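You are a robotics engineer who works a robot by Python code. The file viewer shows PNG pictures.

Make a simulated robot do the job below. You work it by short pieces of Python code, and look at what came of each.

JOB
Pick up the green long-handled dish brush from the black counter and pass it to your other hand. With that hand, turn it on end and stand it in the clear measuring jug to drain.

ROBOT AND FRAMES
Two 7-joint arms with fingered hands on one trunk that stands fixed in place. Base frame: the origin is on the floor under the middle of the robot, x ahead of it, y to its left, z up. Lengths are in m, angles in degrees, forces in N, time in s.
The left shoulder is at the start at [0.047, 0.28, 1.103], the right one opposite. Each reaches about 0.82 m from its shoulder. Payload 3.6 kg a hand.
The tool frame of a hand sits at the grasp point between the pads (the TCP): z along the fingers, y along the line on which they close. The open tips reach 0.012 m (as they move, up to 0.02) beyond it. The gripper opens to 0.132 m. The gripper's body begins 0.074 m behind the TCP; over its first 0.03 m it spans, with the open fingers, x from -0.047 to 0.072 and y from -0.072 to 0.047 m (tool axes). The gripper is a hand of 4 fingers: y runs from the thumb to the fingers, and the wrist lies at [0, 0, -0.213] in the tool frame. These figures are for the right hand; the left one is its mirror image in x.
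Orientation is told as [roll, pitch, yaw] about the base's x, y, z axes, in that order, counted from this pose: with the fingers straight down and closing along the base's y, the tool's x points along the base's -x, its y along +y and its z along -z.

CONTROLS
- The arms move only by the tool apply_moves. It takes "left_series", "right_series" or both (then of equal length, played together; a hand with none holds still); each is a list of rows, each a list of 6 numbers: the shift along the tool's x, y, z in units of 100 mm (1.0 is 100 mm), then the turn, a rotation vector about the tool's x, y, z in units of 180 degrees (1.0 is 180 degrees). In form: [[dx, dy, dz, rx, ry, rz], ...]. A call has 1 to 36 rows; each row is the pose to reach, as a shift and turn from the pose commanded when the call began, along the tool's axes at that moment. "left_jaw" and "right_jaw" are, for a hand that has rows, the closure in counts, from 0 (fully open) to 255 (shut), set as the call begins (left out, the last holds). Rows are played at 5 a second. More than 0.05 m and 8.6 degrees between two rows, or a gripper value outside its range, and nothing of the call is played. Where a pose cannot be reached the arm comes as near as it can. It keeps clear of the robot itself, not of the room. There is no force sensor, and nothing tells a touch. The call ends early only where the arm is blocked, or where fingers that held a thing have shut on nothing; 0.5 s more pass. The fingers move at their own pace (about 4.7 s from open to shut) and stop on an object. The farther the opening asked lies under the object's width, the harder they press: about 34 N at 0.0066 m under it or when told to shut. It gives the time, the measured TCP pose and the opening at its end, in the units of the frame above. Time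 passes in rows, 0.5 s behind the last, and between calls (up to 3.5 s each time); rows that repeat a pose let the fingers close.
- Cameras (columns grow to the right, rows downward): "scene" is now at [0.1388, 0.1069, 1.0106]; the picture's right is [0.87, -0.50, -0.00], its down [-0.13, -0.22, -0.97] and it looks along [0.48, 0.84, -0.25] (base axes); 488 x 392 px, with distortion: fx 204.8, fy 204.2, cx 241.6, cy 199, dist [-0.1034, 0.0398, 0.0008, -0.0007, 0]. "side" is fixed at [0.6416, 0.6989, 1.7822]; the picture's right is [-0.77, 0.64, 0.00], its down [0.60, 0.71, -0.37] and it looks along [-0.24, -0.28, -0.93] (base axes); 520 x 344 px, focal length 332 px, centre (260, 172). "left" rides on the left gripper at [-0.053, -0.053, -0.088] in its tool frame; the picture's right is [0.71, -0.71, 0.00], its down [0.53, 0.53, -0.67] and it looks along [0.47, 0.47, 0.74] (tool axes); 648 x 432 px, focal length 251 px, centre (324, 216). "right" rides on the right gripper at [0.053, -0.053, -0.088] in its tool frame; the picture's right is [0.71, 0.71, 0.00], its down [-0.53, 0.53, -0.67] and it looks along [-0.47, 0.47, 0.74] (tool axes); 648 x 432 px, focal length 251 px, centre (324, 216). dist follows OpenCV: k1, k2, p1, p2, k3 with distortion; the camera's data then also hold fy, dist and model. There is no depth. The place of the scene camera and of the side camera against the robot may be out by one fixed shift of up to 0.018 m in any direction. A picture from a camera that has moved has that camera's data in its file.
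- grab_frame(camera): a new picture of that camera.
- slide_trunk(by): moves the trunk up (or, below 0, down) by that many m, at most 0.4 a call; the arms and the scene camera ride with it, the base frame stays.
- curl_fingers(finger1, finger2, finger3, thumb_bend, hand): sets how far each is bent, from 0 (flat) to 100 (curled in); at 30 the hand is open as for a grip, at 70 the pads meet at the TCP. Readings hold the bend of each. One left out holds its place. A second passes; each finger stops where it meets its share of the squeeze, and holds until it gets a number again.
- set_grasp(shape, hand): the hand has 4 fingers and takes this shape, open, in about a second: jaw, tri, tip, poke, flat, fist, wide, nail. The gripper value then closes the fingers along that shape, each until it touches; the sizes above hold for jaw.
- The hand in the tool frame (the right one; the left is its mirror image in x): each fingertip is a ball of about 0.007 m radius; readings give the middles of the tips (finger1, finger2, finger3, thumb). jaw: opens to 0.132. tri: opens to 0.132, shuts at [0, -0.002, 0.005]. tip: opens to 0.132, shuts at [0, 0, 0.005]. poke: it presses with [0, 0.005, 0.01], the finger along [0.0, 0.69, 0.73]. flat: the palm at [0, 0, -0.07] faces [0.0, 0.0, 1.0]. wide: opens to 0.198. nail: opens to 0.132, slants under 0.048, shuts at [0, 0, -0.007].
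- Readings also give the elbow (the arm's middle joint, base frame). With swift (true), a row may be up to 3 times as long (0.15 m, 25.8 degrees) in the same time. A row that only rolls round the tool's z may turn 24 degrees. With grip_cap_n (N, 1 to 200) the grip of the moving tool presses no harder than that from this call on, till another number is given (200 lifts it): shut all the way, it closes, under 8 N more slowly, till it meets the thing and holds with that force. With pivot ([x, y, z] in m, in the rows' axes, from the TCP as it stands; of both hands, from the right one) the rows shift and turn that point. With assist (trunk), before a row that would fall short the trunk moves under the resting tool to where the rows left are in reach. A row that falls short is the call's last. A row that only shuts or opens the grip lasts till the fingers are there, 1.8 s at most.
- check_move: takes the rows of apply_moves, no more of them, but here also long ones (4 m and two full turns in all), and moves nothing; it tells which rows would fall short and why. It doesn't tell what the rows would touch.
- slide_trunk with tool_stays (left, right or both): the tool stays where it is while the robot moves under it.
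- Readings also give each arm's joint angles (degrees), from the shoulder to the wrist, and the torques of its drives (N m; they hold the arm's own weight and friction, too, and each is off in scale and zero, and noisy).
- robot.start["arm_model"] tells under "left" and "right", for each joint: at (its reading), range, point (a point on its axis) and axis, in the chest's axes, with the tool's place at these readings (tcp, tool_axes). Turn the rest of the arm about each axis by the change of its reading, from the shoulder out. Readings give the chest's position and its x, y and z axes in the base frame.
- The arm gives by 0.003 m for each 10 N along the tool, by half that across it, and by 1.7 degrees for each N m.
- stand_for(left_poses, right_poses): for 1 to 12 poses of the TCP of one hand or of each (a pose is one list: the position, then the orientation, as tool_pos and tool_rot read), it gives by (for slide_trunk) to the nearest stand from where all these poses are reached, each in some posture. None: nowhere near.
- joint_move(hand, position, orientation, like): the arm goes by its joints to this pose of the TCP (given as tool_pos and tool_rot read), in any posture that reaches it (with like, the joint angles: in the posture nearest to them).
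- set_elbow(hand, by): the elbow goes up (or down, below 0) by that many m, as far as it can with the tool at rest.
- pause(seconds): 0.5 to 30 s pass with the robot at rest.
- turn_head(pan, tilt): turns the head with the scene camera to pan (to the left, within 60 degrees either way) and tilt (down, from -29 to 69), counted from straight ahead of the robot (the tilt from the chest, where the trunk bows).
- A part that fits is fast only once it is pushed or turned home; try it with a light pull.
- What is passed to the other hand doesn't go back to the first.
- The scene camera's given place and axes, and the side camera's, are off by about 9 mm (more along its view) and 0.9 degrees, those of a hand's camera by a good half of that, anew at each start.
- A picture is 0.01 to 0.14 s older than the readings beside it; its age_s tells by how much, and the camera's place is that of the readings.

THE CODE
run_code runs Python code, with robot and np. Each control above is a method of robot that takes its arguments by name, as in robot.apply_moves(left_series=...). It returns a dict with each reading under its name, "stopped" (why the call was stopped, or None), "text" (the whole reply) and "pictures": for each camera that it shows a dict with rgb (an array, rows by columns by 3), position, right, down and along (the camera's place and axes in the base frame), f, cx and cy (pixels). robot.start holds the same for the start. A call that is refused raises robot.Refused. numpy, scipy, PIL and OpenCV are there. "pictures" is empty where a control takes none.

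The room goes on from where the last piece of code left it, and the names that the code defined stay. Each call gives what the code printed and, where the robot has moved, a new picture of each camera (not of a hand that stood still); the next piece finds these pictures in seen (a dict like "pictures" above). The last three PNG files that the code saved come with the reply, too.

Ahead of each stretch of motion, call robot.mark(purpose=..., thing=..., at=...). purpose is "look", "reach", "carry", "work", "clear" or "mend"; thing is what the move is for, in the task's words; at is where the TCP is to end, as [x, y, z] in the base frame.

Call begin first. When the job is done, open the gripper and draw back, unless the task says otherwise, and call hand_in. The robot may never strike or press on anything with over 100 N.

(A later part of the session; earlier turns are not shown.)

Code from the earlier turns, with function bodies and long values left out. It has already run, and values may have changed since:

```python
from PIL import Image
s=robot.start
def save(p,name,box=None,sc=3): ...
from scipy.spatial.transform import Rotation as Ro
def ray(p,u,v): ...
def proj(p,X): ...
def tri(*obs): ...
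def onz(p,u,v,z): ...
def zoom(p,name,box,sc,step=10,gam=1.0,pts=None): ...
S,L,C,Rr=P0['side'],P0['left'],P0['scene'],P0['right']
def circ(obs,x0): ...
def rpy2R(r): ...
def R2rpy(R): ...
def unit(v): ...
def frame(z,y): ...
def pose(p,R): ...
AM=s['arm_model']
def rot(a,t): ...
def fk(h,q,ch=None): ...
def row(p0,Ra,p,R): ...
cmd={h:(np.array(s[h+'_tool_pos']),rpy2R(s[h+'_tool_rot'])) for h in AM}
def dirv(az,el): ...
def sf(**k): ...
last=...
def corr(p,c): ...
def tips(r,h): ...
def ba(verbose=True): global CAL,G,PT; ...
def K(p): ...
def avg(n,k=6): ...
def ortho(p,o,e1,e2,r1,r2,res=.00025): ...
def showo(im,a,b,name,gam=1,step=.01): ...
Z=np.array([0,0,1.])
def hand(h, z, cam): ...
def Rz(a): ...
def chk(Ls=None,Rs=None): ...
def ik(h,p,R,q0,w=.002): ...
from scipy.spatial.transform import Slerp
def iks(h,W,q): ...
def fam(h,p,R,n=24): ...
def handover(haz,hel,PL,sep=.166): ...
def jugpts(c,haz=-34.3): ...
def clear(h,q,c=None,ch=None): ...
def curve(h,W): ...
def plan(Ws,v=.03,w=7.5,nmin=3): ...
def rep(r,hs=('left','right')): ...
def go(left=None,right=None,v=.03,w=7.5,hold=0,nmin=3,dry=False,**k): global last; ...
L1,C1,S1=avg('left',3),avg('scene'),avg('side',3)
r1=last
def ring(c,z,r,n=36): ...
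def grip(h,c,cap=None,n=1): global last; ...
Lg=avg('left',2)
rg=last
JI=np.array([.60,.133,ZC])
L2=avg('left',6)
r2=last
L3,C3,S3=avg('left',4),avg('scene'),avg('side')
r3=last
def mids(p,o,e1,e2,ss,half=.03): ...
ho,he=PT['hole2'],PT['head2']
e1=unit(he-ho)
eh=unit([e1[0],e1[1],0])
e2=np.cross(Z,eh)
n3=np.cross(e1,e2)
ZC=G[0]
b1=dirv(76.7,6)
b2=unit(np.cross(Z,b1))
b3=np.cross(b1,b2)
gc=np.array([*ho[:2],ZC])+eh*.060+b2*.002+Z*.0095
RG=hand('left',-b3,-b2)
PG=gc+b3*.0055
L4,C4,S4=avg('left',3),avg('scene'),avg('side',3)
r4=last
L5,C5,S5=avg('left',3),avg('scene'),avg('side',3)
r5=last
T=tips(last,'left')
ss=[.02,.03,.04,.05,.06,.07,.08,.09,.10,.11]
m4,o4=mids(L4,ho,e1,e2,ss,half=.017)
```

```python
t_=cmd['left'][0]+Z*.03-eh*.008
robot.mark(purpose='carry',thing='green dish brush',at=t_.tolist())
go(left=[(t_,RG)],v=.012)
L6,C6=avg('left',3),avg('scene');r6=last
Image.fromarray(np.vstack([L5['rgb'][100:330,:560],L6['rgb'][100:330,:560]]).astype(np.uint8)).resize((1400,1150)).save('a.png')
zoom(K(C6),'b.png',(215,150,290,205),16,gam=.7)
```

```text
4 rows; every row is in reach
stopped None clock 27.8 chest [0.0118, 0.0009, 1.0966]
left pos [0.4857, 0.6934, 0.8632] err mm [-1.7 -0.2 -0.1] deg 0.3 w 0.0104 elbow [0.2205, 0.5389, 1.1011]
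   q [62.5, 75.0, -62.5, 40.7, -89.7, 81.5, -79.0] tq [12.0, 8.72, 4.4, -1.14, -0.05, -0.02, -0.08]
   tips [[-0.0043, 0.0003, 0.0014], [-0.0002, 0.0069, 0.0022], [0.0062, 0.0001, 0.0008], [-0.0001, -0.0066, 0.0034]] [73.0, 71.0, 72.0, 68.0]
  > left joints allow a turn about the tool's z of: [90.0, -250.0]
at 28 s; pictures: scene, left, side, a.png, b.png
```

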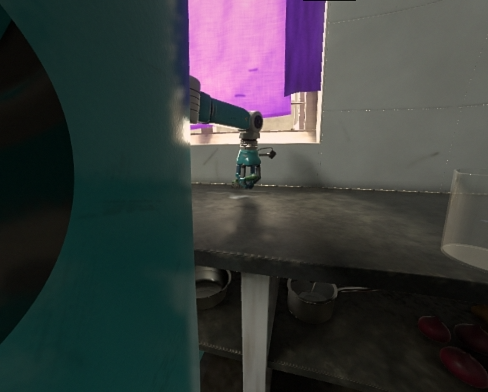

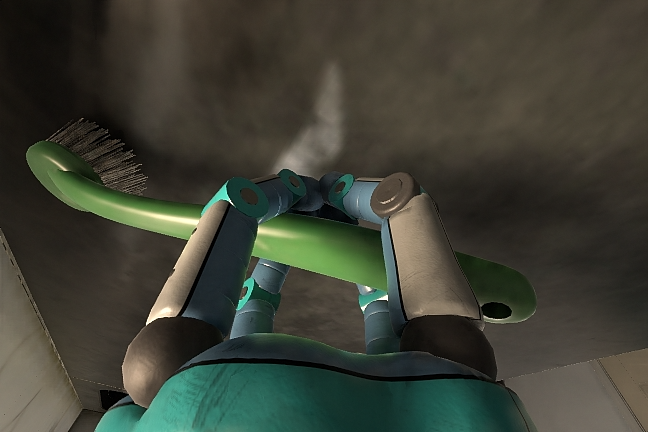

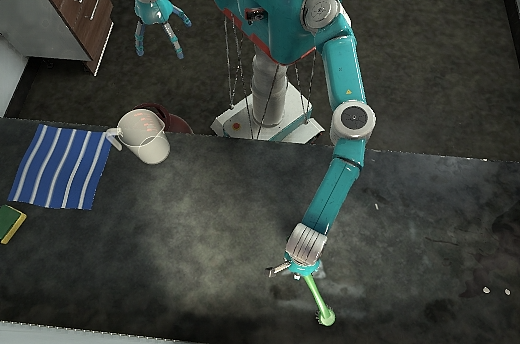

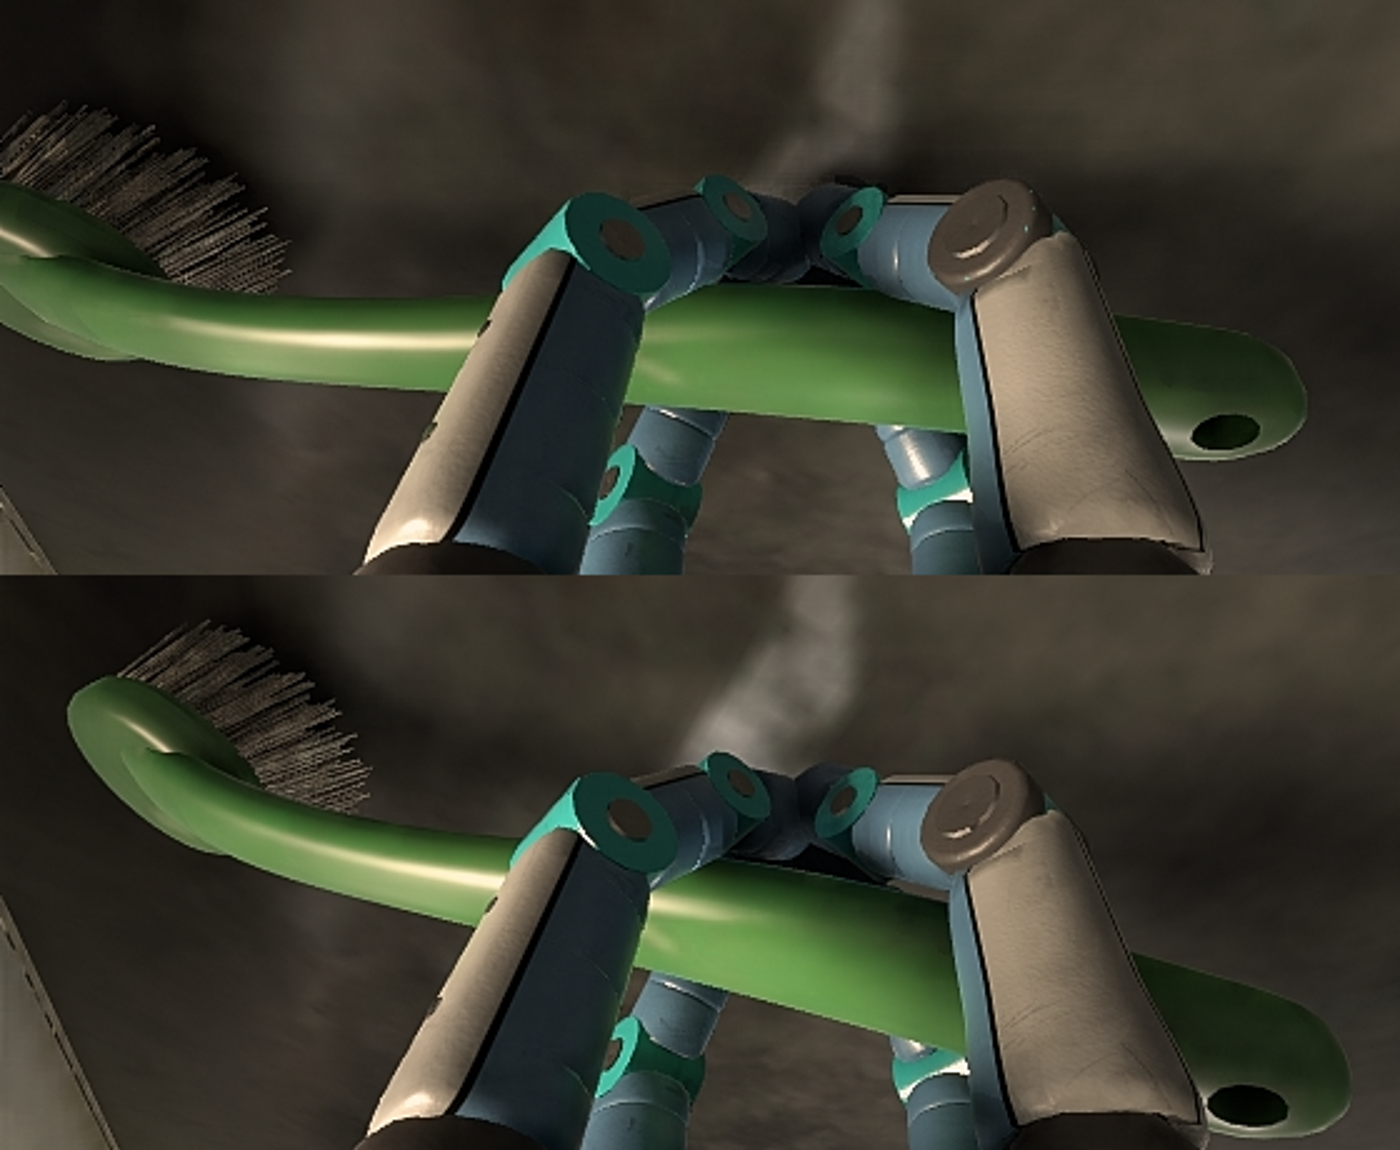

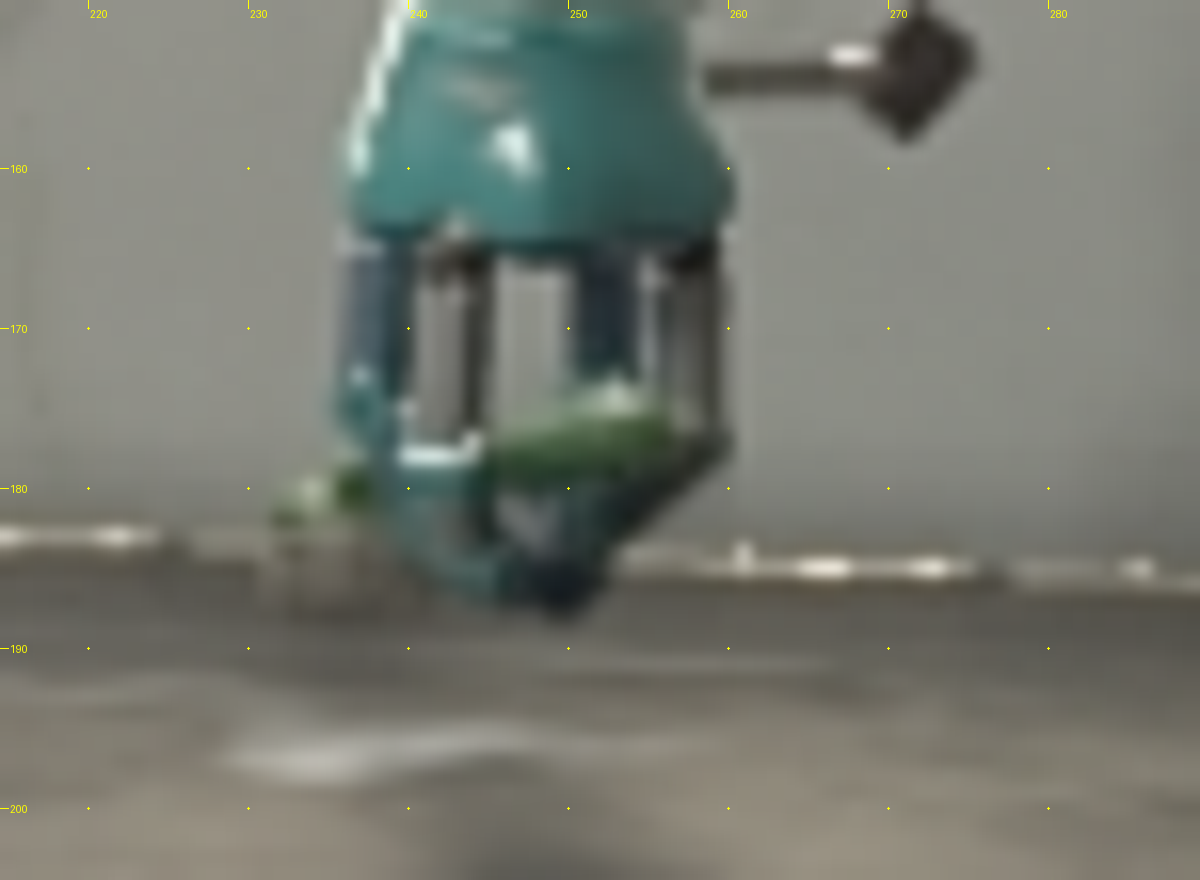

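```python
b1=dirv(76.7,8);b2=unit(np.cross(Z,b1));b3=np.cross(b1,b2);RG=hand('left',-b3,-b2)
PG=np.array([*cmd['left'][0][:2],.8368])
robot.mark(purpose='mend',thing='green dish brush',at=PG.tolist())
go(left=[(PG,RG)],v=.012,hold=6,left_jaw=145)
L7,C7,S7=avg('left',3),avg('scene'),avg('side',3);r7=last;T=tips(last,'left')
zoom(K(L7),'a.png',(0,100,560,330),2.8,step=20,pts=T,gam=.7)
zoom(K(C7),'b.png',(215,160,290,215),16,pts=T,gam=.7)
zoom(K(S7),'c.png',(260,230,350,344),9,pts=T)
```

```text
10 rows; every row is in reach
stopped None clock 30.4 chest [0.0118, 0.0009, 1.0966]
left pos [0.4875, 0.6931, 0.8385] err mm [ 0.1 -0.5  1.7] deg 0.1 w 0.0572 elbow [0.2234, 0.5404, 1.0909]
   q [60.0, 74.0, -63.2, 42.3, -91.0, 77.4, -76.8] tq [11.33, 9.47, 4.26, -0.92, -0.08, -0.08, -0.03]
   tips [[-0.035, 0.0003, 0.0043], [0.0005, 0.0348, 0.0054], [0.0351, 0.0005, 0.0051], [-0.0001, -0.0358, 0.0049]] [53.0, 53.0, 53.0, 52.0]
  > left joints allow a turn about the tool's z of: [90.0, -250.0]
at 30 s; pictures: scene, left, side, a.png, b.png, c.png
```

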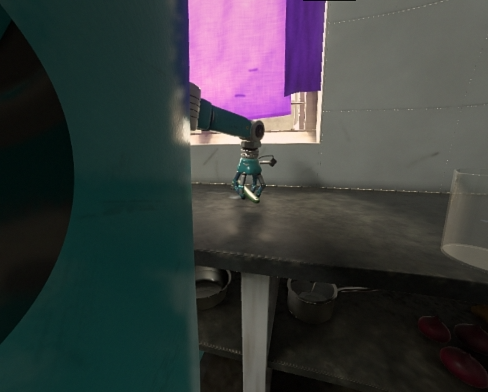

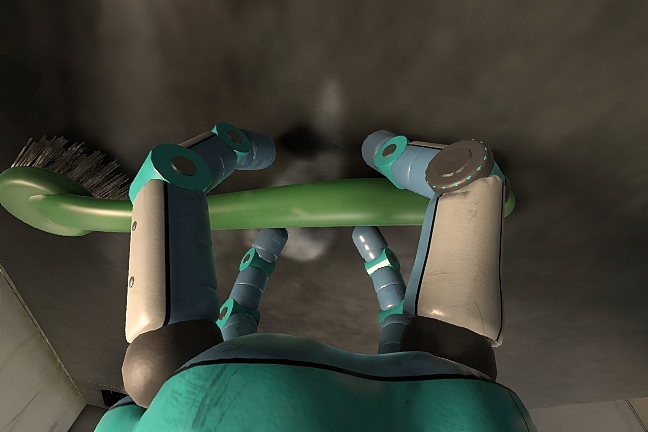

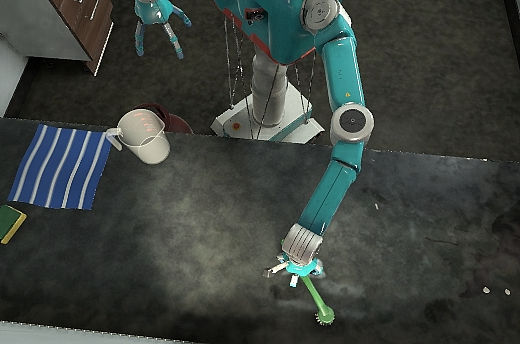

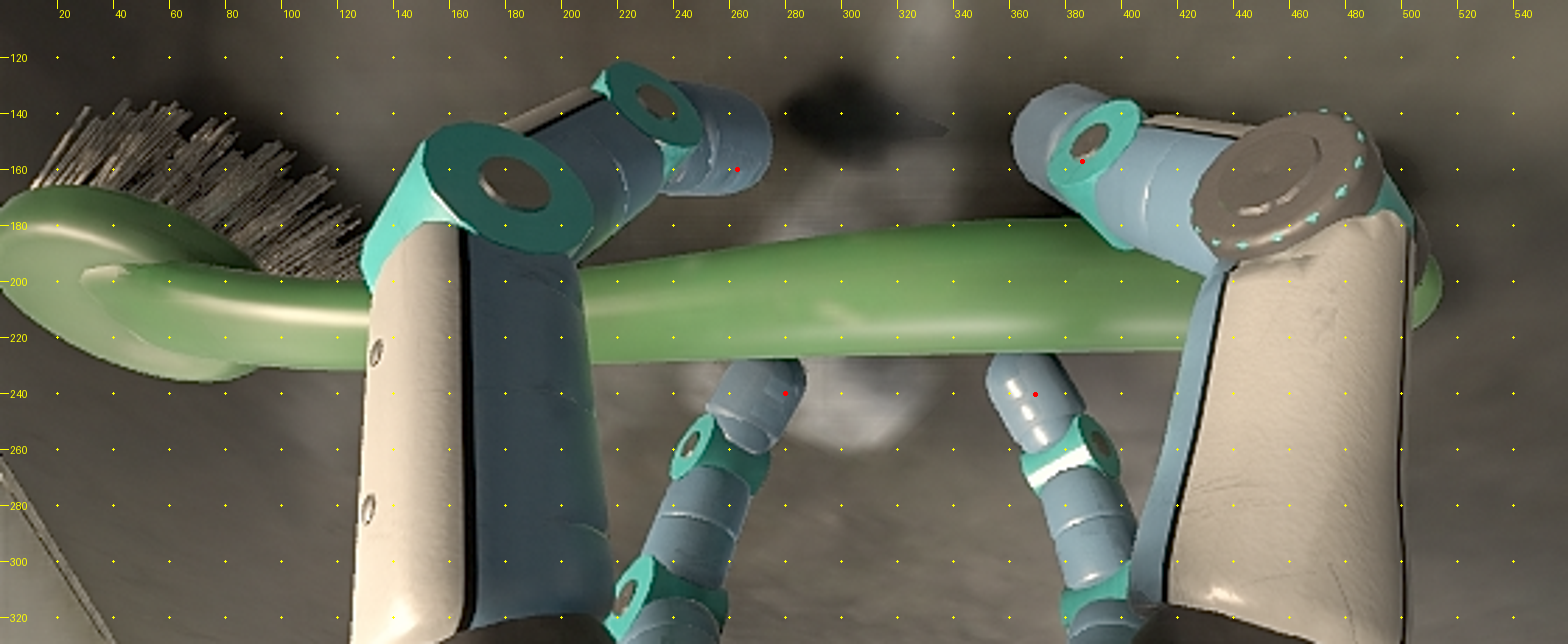

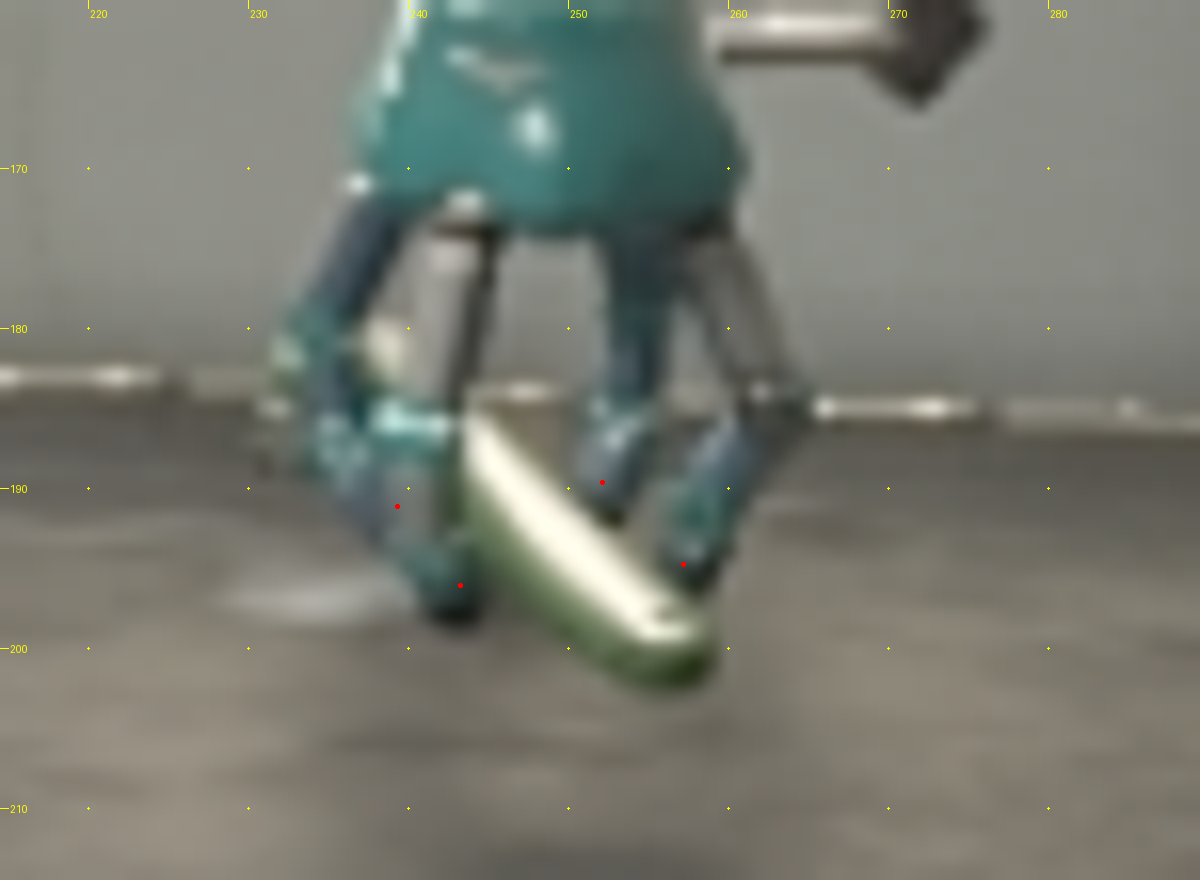

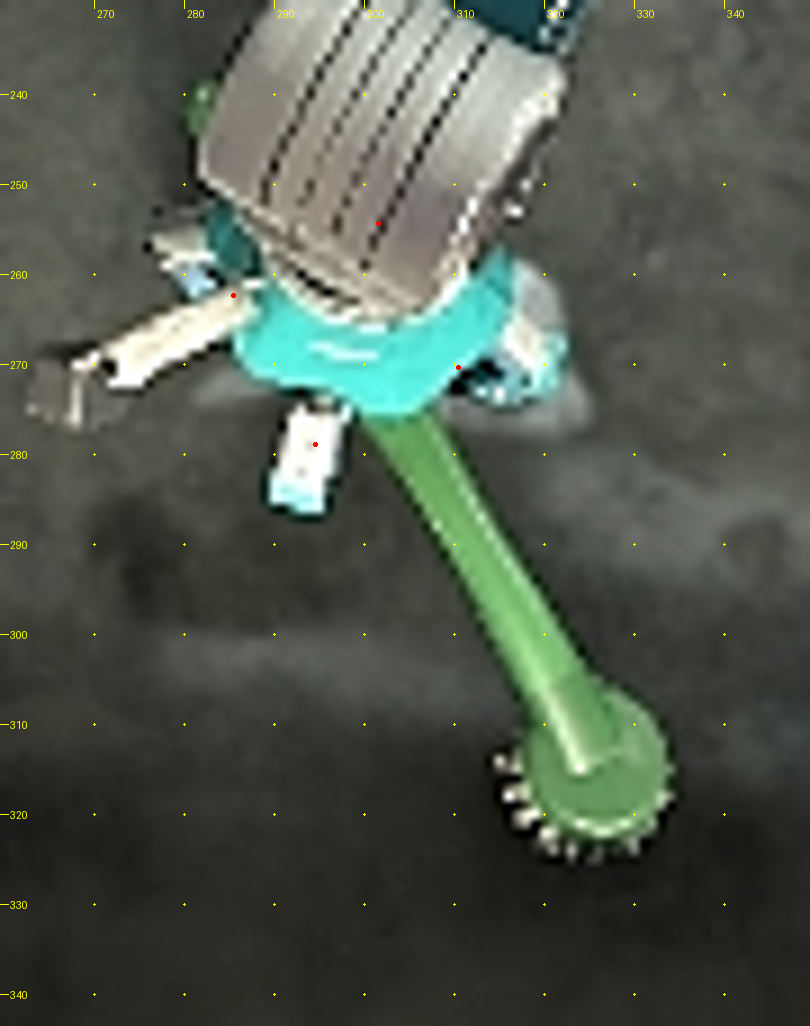

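```python
cs=[];Ms=[]
for p,r in[(L,s),(L1,r1),(Lg,rg),(L2,r2),(L3,r3),(L4,r4),(L5,r5),(L6,r6),(L7,r7)]:
    R=rpy2R(r['left_tool_rot']);q=K(p);cs.append((q['position']-r['left_tool_pos'])@R);Ms.append(R.T@np.stack([q['right'],q['down'],q['along']],1))
print(np.round(cs,4));cT=np.mean(cs,0);MT=Ro.from_matrix(Ms).mean().as_matrix();print(cT)
# diagonal frame: a toward the head, l away from the camera, z along the fingers
D=np.stack([unit([-1,1,0]),unit([1,1,0]),Z],1)
def intool(p): return dict(rgb=p['rgb'],f=251.,cx=324.,cy=216.,position=cT@D,right=MT[:,0]@D,down=MT[:,1]@D,along=MT[:,2]@D)
def plane(p,u,v,n,o=np.zeros(3)):
    c,d=ray(p,u,v);return c+d*((o-c)@n)/(d@n)
LT=intool(L7)
print('tips visual',[plane(LT,u,v,unit(n)).round(4) for u,v,n in[(256,150.5,[1,1,0]),(274,236,[1,-1,0]),(364.5,236,[1,1,0]),(381,149.5,[1,-1,0])]])
def edges(p,u,v0,v1):
    a=np.asarray(p['rgb'],float)[v0:v1,u-1:u+2].mean(1);g=(a[:,1]-a[:,0])/(a[:,1]+a[:,0]+10)-np.maximum(0,(a[:,2]-a[:,0])/(a[:,2]+a[:,0]+10))*2
    m=np.where(g>.03)[0];return v0+m.min()-.5,v0+m.max()+.5
Pm=np.array(r7['left_tool_pos']);Rm=rpy2R(r7['left_tool_rot'])@D
Pc=K(L7)['position']-rpy2R(r7['left_tool_rot'])@cT;print(Pm,Pc,cmd['left'][0]);Pm=(Pm+Pc)/2
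lines={}
for l in[-.003,0,.003]:
    X=[]
    for u_ in[215,240,270,300,325,350,372]:
        va,vb=edges(L7,u_,170,235);A,B=plane(LT,u_,va,np.array([0,1,0]),np.array([0,l,0])),plane(LT,u_,vb,np.array([0,1,0]),np.array([0,l,0]))
        X.append(plane(LT,u_,(va+vb)/2,np.array([0,1,0]),np.array([0,l,0])))
    X.append(plane(LT,497,200,np.array([0,1,0]),np.array([0,l,0])))
    X=np.array(X);lines[l]=X@Rm.T+Pm;print(l,'a',X[:,0].round(3),'z',X[:,2].round(4),'h',(lines[l][:,2]-ZC).round(4))
zoom(K(C7),'b.png',(225,170,270,210),26,pts=np.vstack(list(lines.values())),gam=.7)
print('hole',((onz(K(C7),256.2,197.9,.834)-Pm)@Rm).round(4))
print('side: neck',[((onz(K(S7),*uv)-Pm)@Rm).round(4) for uv in[(305.4,280,.843),(311.3,290,.848),(317,300,.852),(325.5,314.3,.852)]])
```

```text
[[-0.0512 -0.0547 -0.0892]
 [-0.0522 -0.0554 -0.0902]
 [-0.0528 -0.0561 -0.0904]
 [-0.0535 -0.0547 -0.0893]
 [-0.0538 -0.0551 -0.0892]
 [-0.0519 -0.0536 -0.0897]
 [-0.0526 -0.0541 -0.0906]
 [-0.0526 -0.0562 -0.0909]
 [-0.0538 -0.0541 -0.0871]]
[-0.05271063 -0.0549032  -0.08962332]
tips visual [array([ 0.0268, -0.0268,  0.0053]), array([0.0272, 0.0272, 0.0079]), array([-0.023 ,  0.023 ,  0.0039]), array([-0.0255, -0.0255,  0.0086])]
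[0.4875 0.6931 0.8385] [0.4880704  0.69463813 0.83617348] [0.48744931 0.69364305 0.8368    ]
-0.003 a [ 0.049  0.036  0.023  0.01  -0.002 -0.013 -0.023 -0.082] z [-0.0015 -0.0046 -0.0029 -0.0012 -0.0001  0.0009  0.0013  0.0023] h [0.026  0.0274 0.0239 0.0203 0.0176 0.0149 0.0132 0.004 ]
0 a [ 0.051  0.038  0.024  0.01  -0.002 -0.014 -0.024 -0.085] z [ 0.0021 -0.0012  0.0006  0.0024  0.0035  0.0047  0.005   0.0061] h [ 0.0227  0.0242  0.0205  0.0167  0.014   0.0112  0.0093 -0.0002]
0.003 a [ 0.053  0.039  0.025  0.011 -0.002 -0.014 -0.025 -0.088] z [0.0058 0.0023 0.0042 0.0061 0.0072 0.0084 0.0087 0.0098] h [ 0.0194  0.0209  0.0171  0.0132  0.0104  0.0074  0.0055 -0.0044]
hole [-0.0746 -0.0027 -0.0072]
side: neck [array([ 0.0403, -0.0002, -0.    ]), array([ 0.0694,  0.0007, -0.0009]), array([ 0.0974,  0.0014, -0.001 ]), array([0.1363, 0.0038, 0.0045])]
at 30 s; pictures: b.png
```

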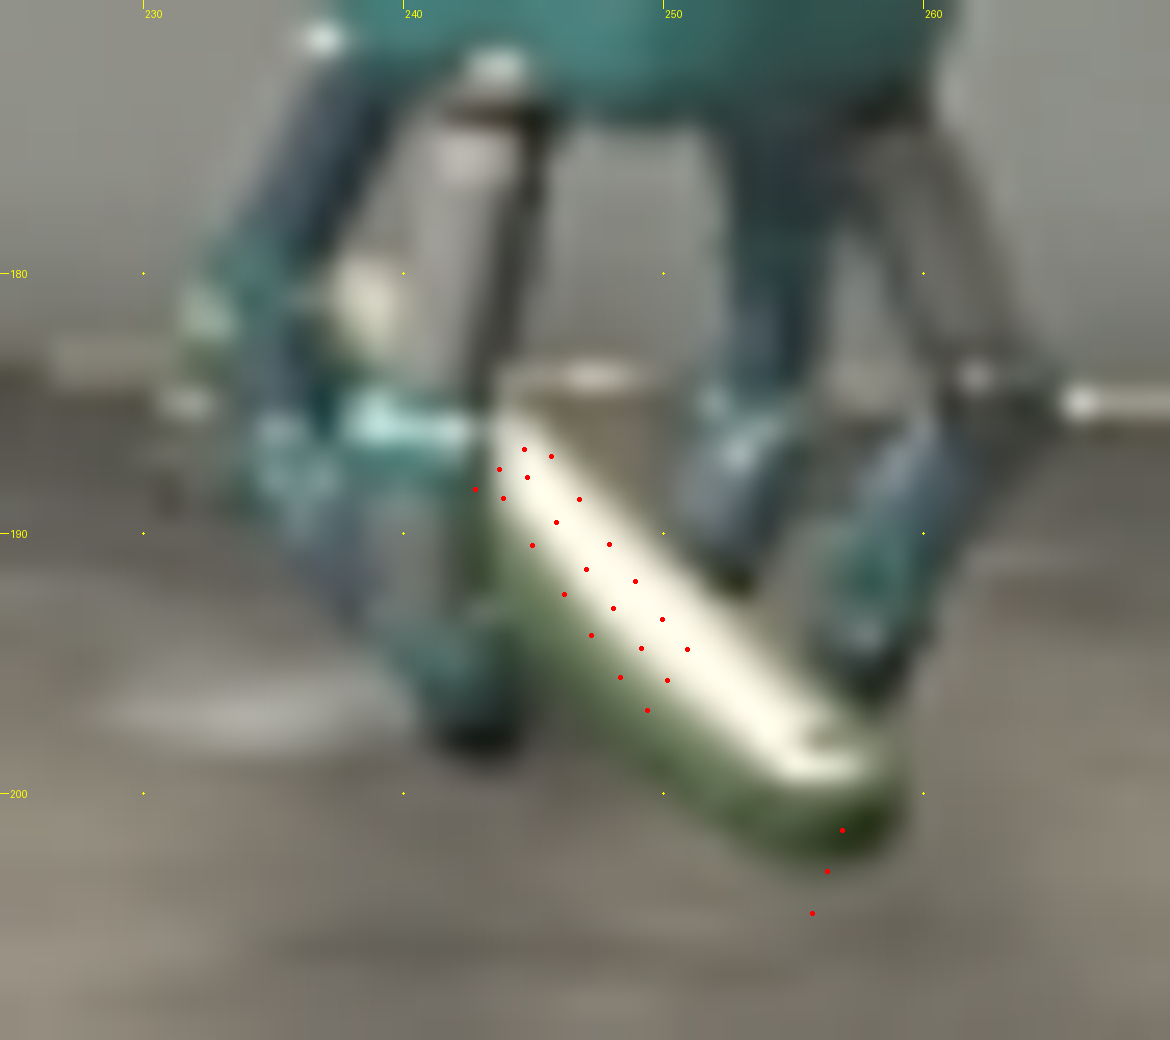

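```python
PG=cmd['left'][0]+RG@D@np.array([-.013,-.001,-.0038])
robot.mark(purpose='mend',thing='green dish brush',at=PG.tolist())
go(left=[(PG,RG)],v=.008)
grip('left',200,20);
L8,C8,S8=avg('left',3),avg('scene'),avg('side',3);r8=last
zoom(K(L8),'a.png',(0,100,560,330),2.8,step=20,gam=.7)
zoom(K(C8),'b.png',(215,160,290,215),16,gam=.7)
```

```text
3 rows; every row is in reach
stopped None clock 31.4 chest [0.0118, 0.0009, 1.0966]
left pos [0.4842, 0.6809, 0.8405] err mm [-1.1  0.5  1.7] deg 0.1 w 0.0572 elbow [0.211, 0.5493, 1.0943]
   q [59.0, 76.5, -63.1, 49.1, -91.0, 77.4, -72.4] tq [10.89, 8.94, 4.76, -1.09, -0.04, -0.09, -0.04]
   tips [[-0.035, 0.0003, 0.0043], [0.0005, 0.0348, 0.0054], [0.0351, 0.0005, 0.0051], [-0.0001, -0.0358, 0.0049]] [53.0, 53.0, 53.0, 52.0]
  > left joints allow a turn about the tool's z of: [100.0, -240.0]
stopped None clock 32.6 chest [0.0118, 0.0009, 1.0966]
left pos [0.4843, 0.6808, 0.8403] err mm [-1.   0.4  1.5] deg 0.2 w 0.0371 elbow [0.211, 0.5493, 1.0943]
   q [59.0, 76.5, -63.1, 48.9, -90.9, 77.4, -72.5] tq [11.24, 9.17, 4.9, -1.1, -0.11, -0.12, -0.05]
   tips [[-0.0211, 0.0005, 0.0039], [0.0002, 0.0226, 0.004], [0.022, 0.0002, 0.0045], [0.0003, -0.023, 0.0039]] [62.0, 61.0, 61.0, 59.0]
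  > left joints allow a turn about the tool's z of: [100.0, -240.0]
at 33 s; pictures: scene, left, side, a.png, b.png
```

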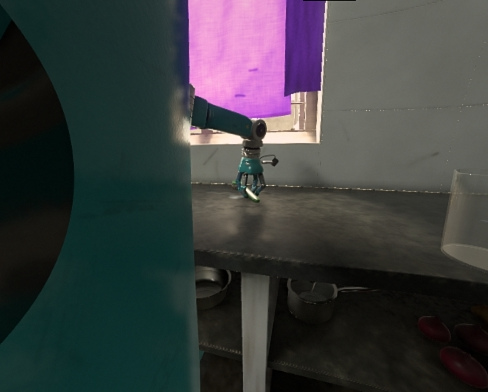

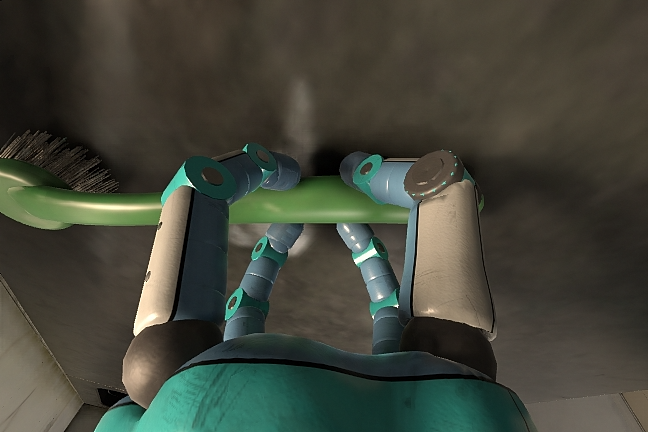

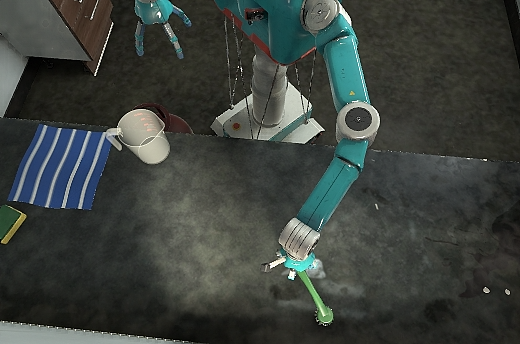

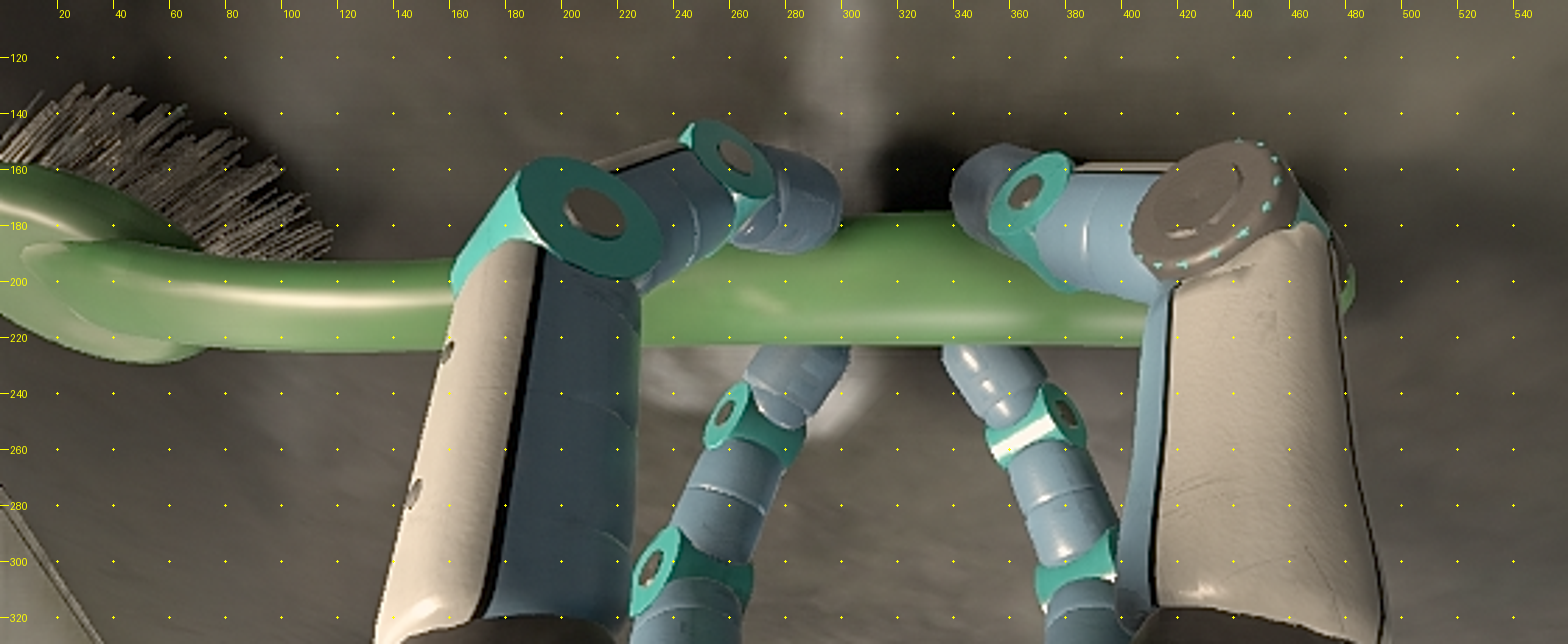

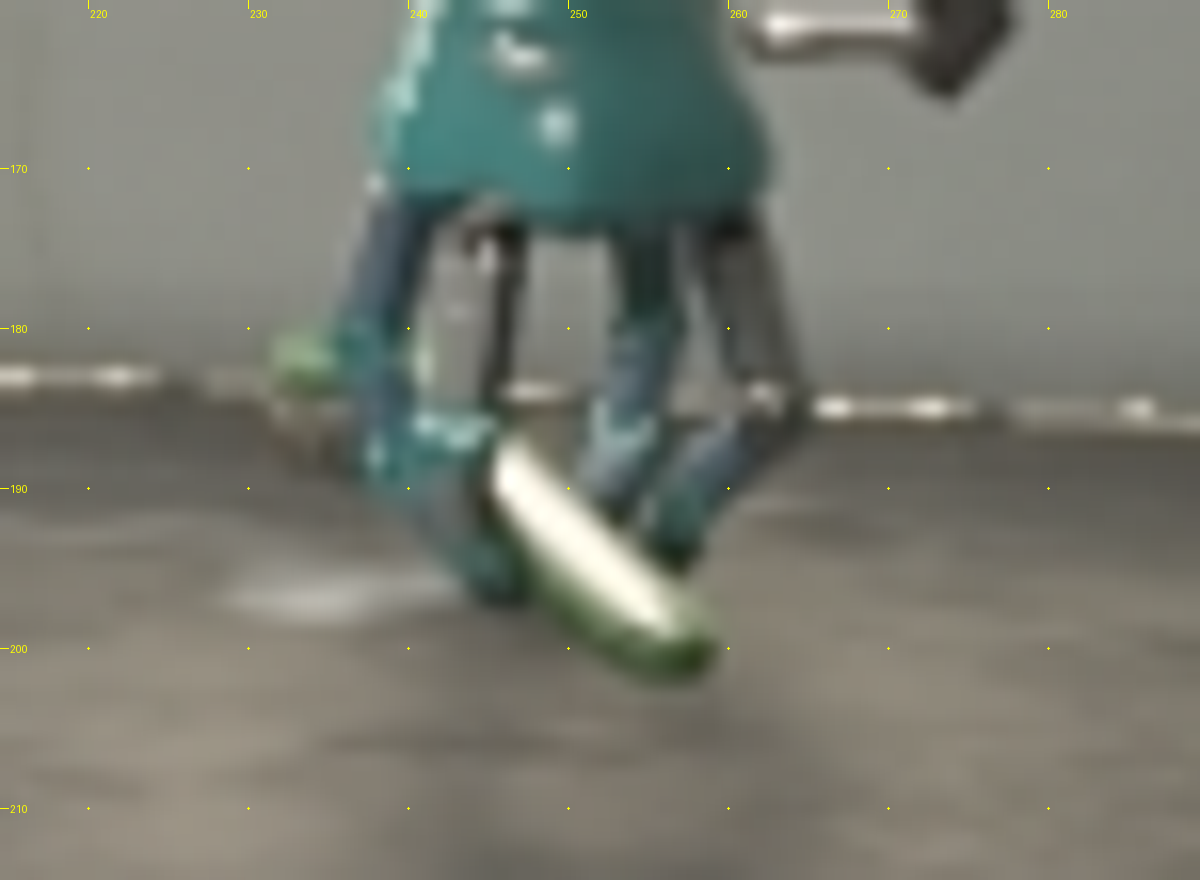

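```python
t_=cmd['left'][0]+Z*.04-eh*.01
robot.mark(purpose='carry',thing='green dish brush',at=t_.tolist())
go(left=[(t_,RG)],v=.014)
L9,C9=avg('left',3),avg('scene');r9=last
Image.fromarray(np.vstack([L8['rgb'][100:330,:560],L9['rgb'][100:330,:560]]).astype(np.uint8)).resize((1400,1150)).save('a.png')
zoom(K(C9),'b.png',(215,150,290,205),16,gam=.7)
```

```text
6 rows; every row is in reach
stopped None clock 34.3 chest [0.0119, 0.001, 1.0966]
left pos [0.4801, 0.6708, 0.881] err mm [-2.9  0.2  2.2] deg 0.2 w 0.0371 elbow [0.2006, 0.5531, 1.1136]
   q [61.5, 80.8, -62.4, 55.4, -90.9, 81.6, -69.4] tq [10.93, 8.68, 5.33, -1.19, -0.14, -0.13, -0.07]
   tips [[-0.0211, 0.0005, 0.0039], [0.0002, 0.0226, 0.004], [0.022, 0.0002, 0.0045], [0.0003, -0.023, 0.0039]] [62.0, 61.0, 61.0, 59.0]
  > left joints allow a turn about the tool's z of: [100.0, -240.0]
at 34 s; pictures: scene, left, side, a.png, b.png
```

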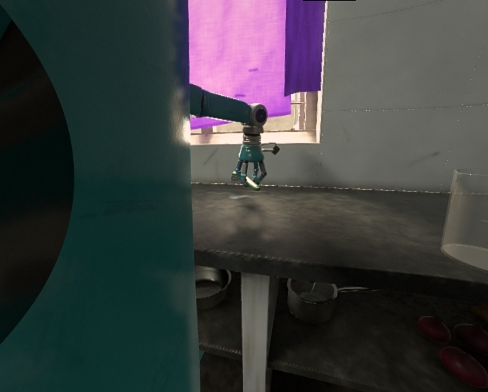

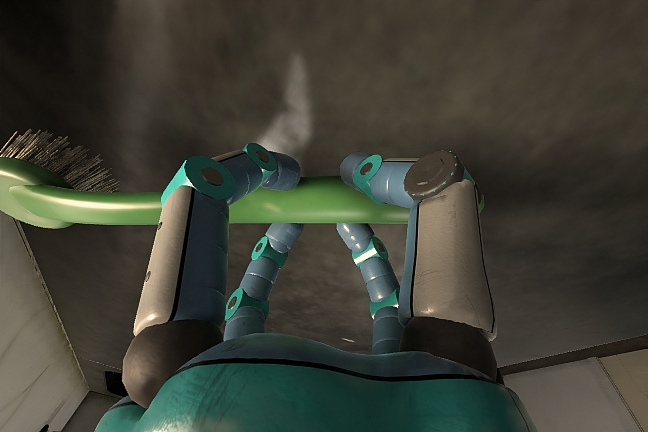

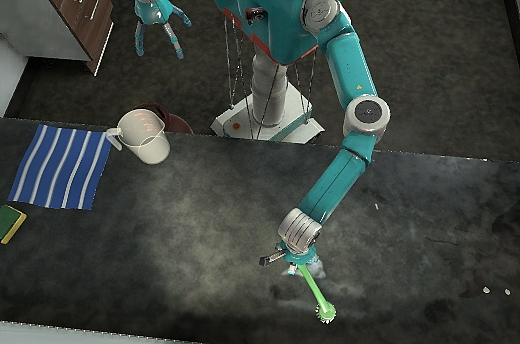

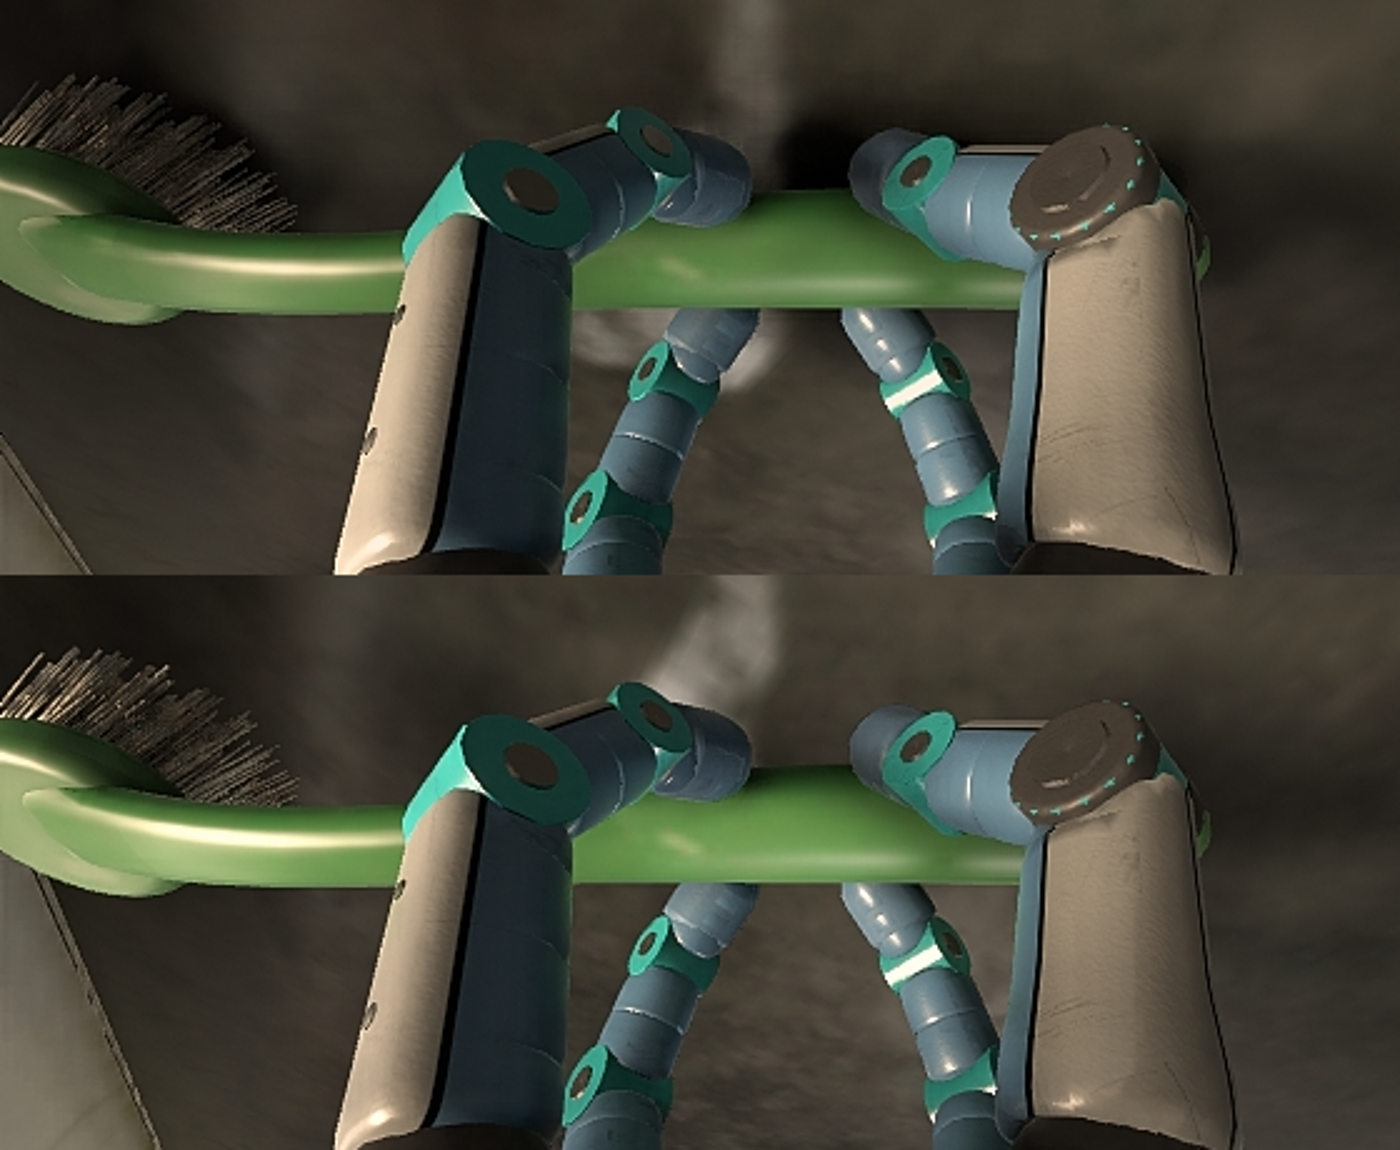

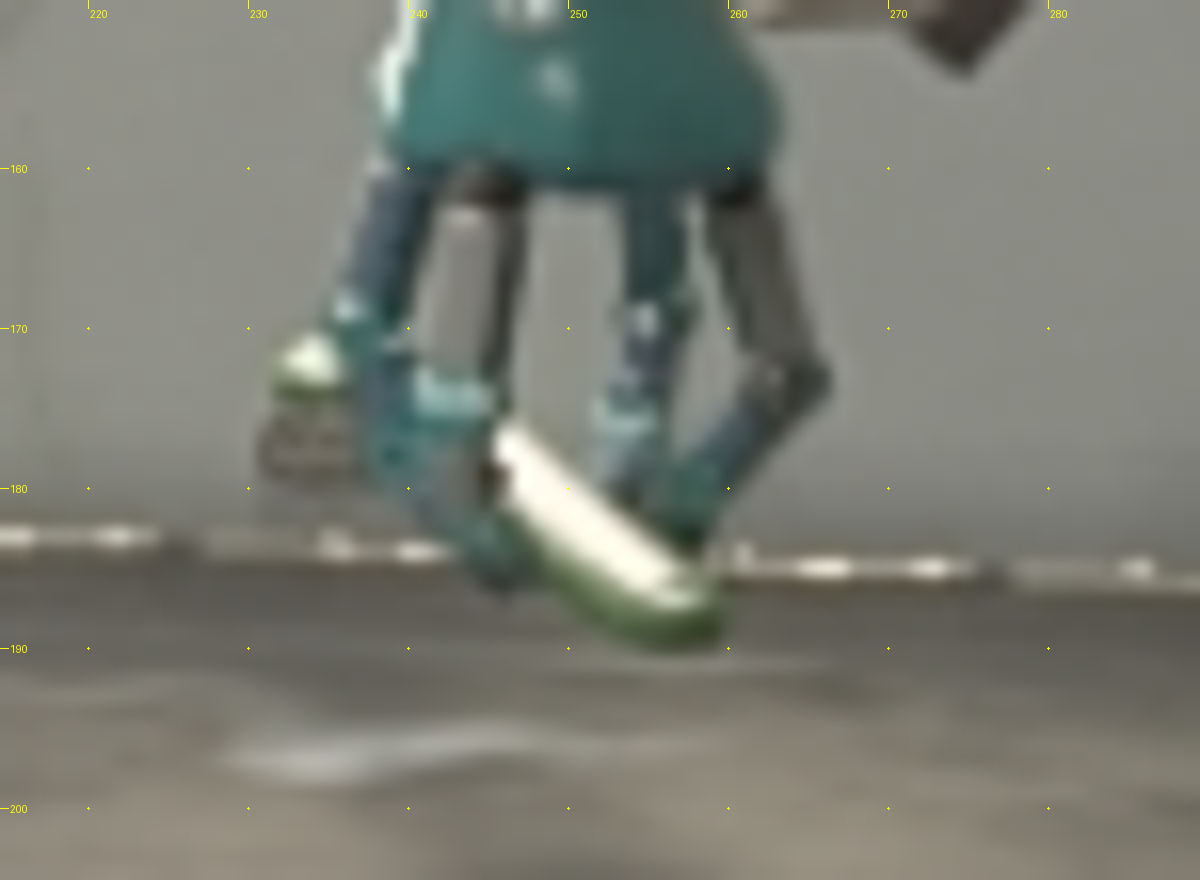

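```python
HD=np.array([.149,.003,.012])
def hpair(haz,hel,H,tilt=10):
    d=dirv(haz,hel);hb=dirv(haz-90,0);up=np.cross(hb,d);RL=hand('left',d,-up)
    PL=np.array(H)-RL@D@HD
    dz=d*np.cos(np.radians(tilt))-hb*np.sin(np.radians(tilt));RR=hand('right',dz,-up)
    return (PL,RL),(np.array(H)-dz*.005,RR)
for haz,hel,H in [(30,-40,[.55,.24,1.03]),(30,-40,[.565,.215,1.04]),(35,-30,[.54,.25,1.04]),(25,-35,[.56,.22,1.04]),(40,-25,[.53,.27,1.03]),(30,-30,[.55,.24,1.05])]:
    a,b=hpair(haz,hel,H)
    mid=((cmd['left'][0]+a[0])/2+[.03,0,.02],Slerp([0,1],Ro.from_matrix([RG,a[1]]))(.5).as_matrix())
    cam=b[0]+b[1]@[.053,-.053,-.088]
    print(haz,hel,H,a[0].round(3),'cam',cam.round(3),np.linalg.norm(jugpts(JI)-cam,axis=1).min().round(3),chk([mid,a,a],[cmd['right'],(b[0]-b[1][:,2]*.05,b[1]),b])[:200])
    iks('left',[mid,a],np.array(last['left_joint angles']));iks('right',[b],np.array(AM['right']['at']))
```

```text
30 -40 [0.55, 0.24, 1.03] [0.466 0.363 1.035] cam [0.456 0.167 1.031] 0.107 every row is in reach
   left [0.504 0.517 0.977] [  74.   84.  -66.  102. -116.   93.  -88.] 0.0 elbow [0.2  0.55 1.16]
   left [0.466 0.363 1.035] [  83.   84.  -66.  136. -125.   96. -126.] 0.0 elbow [0.2  0.54 1.18]
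   right [0.547 0.237 1.033] [ 98.  -0. -60.  59.  52. -59.   4.] 0.0 elbow [ 0.34 -0.15  1.12]
30 -40 [0.565, 0.215, 1.04] [0.481 0.338 1.045] cam [0.471 0.142 1.041] 0.102 every row is in reach
   left [0.512 0.505 0.982] [  76.   82.  -66.  101. -115.   95.  -88.] 0.0 elbow [0.21 0.55 1.16]
   left [0.481 0.338 1.045] [  88.   78.  -68.  132. -124.   99. -125.] 0.0 elbow [0.23 0.53 1.19]
   right [0.562 0.212 1.043] [ 97.   4. -58.  62.  53. -60.   1.] 0.0 elbow [ 0.35 -0.17  1.12]
35 -30 [0.54, 0.25, 1.04] [0.445 0.365 1.043] cam [0.454 0.17  1.021] 0.102 every row is in reach
   left [0.494 0.518 0.981] [  75.   84.  -68.  106. -120.   98.  -82.] 0.0 elbow [0.2  0.55 1.16]
   left [0.445 0.365 1.043] [  86.   82.  -72.  143. -135.  107. -115.] 0.0 elbow [0.22 0.54 1.18]
   right [0.537 0.247 1.042] [ 93.   2. -60.  69.  41. -54.   7.] 0.0 elbow [ 0.34 -0.17  1.1 ]
25 -35 [0.56, 0.22, 1.04] [0.487 0.35  1.044] cam [0.46  0.155 1.031] 0.104 every row is in reach
   left [0.515 0.51  0.982] [  75.   83.  -67.  103. -119.   93.  -87.] 0.0 elbow [0.2  0.55 1.16]
   left [0.487 0.35  1.044] [  85.   83.  -69.  136. -132.   93. -128.] 0.0 elbow [0.21 0.54 1.18]
   right [0.557 0.218 1.043] [ 96.   3. -61.  67.  43. -61.  14.] 0.0 elbow [ 0.35 -0.17  1.12]
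40 -25 [0.53, 0.27, 1.03] [0.425 0.376 1.032] cam [0.453 0.184 1.001] 0.094 left hand would fall short: row 2, 3 (row 2: joint 4, 6 at its end (1 is at the shoulder); short by 0.016 m and 7.0 degrees; another posture of the arm reaches the last pose; with assist the robot loo
   left [0.484 0.523 0.976] [  75.   84.  -69.  107. -122.  100.  -78.] 0.0 elbow [0.2  0.55 1.16]
   left [0.425 0.376 1.032] [  86.   78.  -78.  144. -140.  115. -109.] 1.3 elbow [0.23 0.53 1.18]
   right [0.527 0.266 1.032] [ 89.  -0. -59.  69.  35. -47.   4.] 0.0 elbow [ 0.34 -0.16  1.07]
30 -30 [0.55, 0.24, 1.05] [0.465 0.363 1.053] cam [0.457 0.168 1.031] 0.105 every row is in reach
   left [0.504 0.517 0.986] [  75.   84.  -68.  105. -121.   96.  -84.] 0.0 elbow [0.2  0.55 1.16]
   left [0.465 0.363 1.053] [  85.   84.  -70.  141. -136.  100. -122.] 0.0 elbow [0.21 0.54 1.19]
   right [0.547 0.237 1.052] [ 95.   2. -60.  68.  39. -57.  12.] 0.0 elbow [ 0.34 -0.16  1.11]
at 34 s; pictures: scene, side
```

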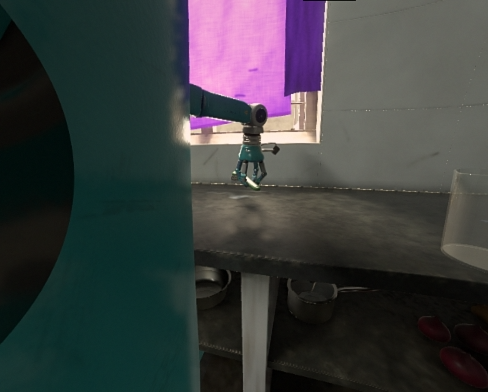

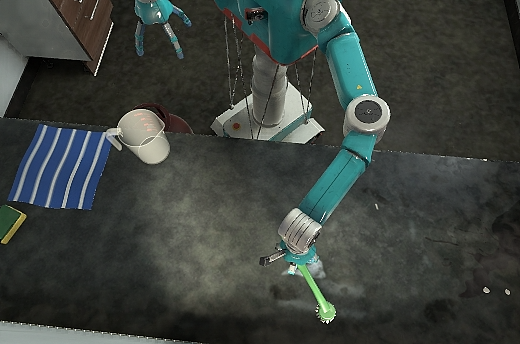

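```python
a,b=hpair(30,-40,[.555,.235,1.04])
mid=((cmd['left'][0]+a[0])/2+[.025,0,.03],Slerp([0,1],Ro.from_matrix([RG,a[1]]))(.5).as_matrix())
robot.mark(purpose='carry',thing='green dish brush',at=a[0].tolist())
go(left=[mid,a],right=[(b[0]-b[1][:,2]*.05,b[1])],v=.03,w=7,right_jaw=100)
La,Ra,Ca,Sa=avg('left',3),avg('right',3),avg('scene'),avg('side');ra=last
T=np.vstack([tips(last,'left'),tips(last,'right'),[.555,.235,1.04]])
zoom(K(Ra),'a.png',(180,80,648,330),3.2,step=20,pts=T,gam=.8)
zoom(K(Ca),'b.png',(320,80,450,190),10,pts=T,gam=.7)
zoom(K(Sa),'c.png',(120,90,260,190),10,pts=T)
```

```text
25 rows; every row is in reach
stopped None clock 40.5 chest [0.0117, 0.0009, 1.0967]
left pos [0.4721, 0.3568, 1.0456] err mm [ 1.2 -1.7  0.2] deg 0.2 w 0.0374 elbow [0.2044, 0.5365, 1.1923]
   q [87.3, 83.5, -68.1, 134.6, -123.0, 96.3, -126.1] tq [9.45, 2.96, 5.83, -1.7, -0.65, 0.01, 0.0]
   tips [[-0.0211, 0.0005, 0.0039], [0.0002, 0.0226, 0.004], [0.022, 0.0002, 0.0045], [0.0003, -0.023, 0.0039]] [62.0, 61.0, 61.0, 59.0]
right pos [0.5234, 0.2035, 1.0782] err mm [-0.4 -2.5  3.4] deg 0.2 w 0.0795 elbow [0.3472, -0.1898, 1.175]
   q [104.4, 10.6, -65.7, 73.4, 60.8, -61.3, 12.6] tq [16.08, 7.53, 4.75, -0.35, -0.31, 0.12, 0.09]
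   tips [[0.0475, 0.0001, 0.0044], [-0.0001, 0.0473, 0.0045], [-0.0469, 0.0003, 0.004], [-0.0002, -0.0471, 0.0048]] [46.0, 46.0, 46.0, 46.0]
  > left joints allow a turn about the tool's z of: [50.0, -310.0]
  > right joints allow a turn about the tool's z of: [160.0, -190.0]
at 41 s; pictures: scene, right, left, side, a.png, b.png, c.png
```

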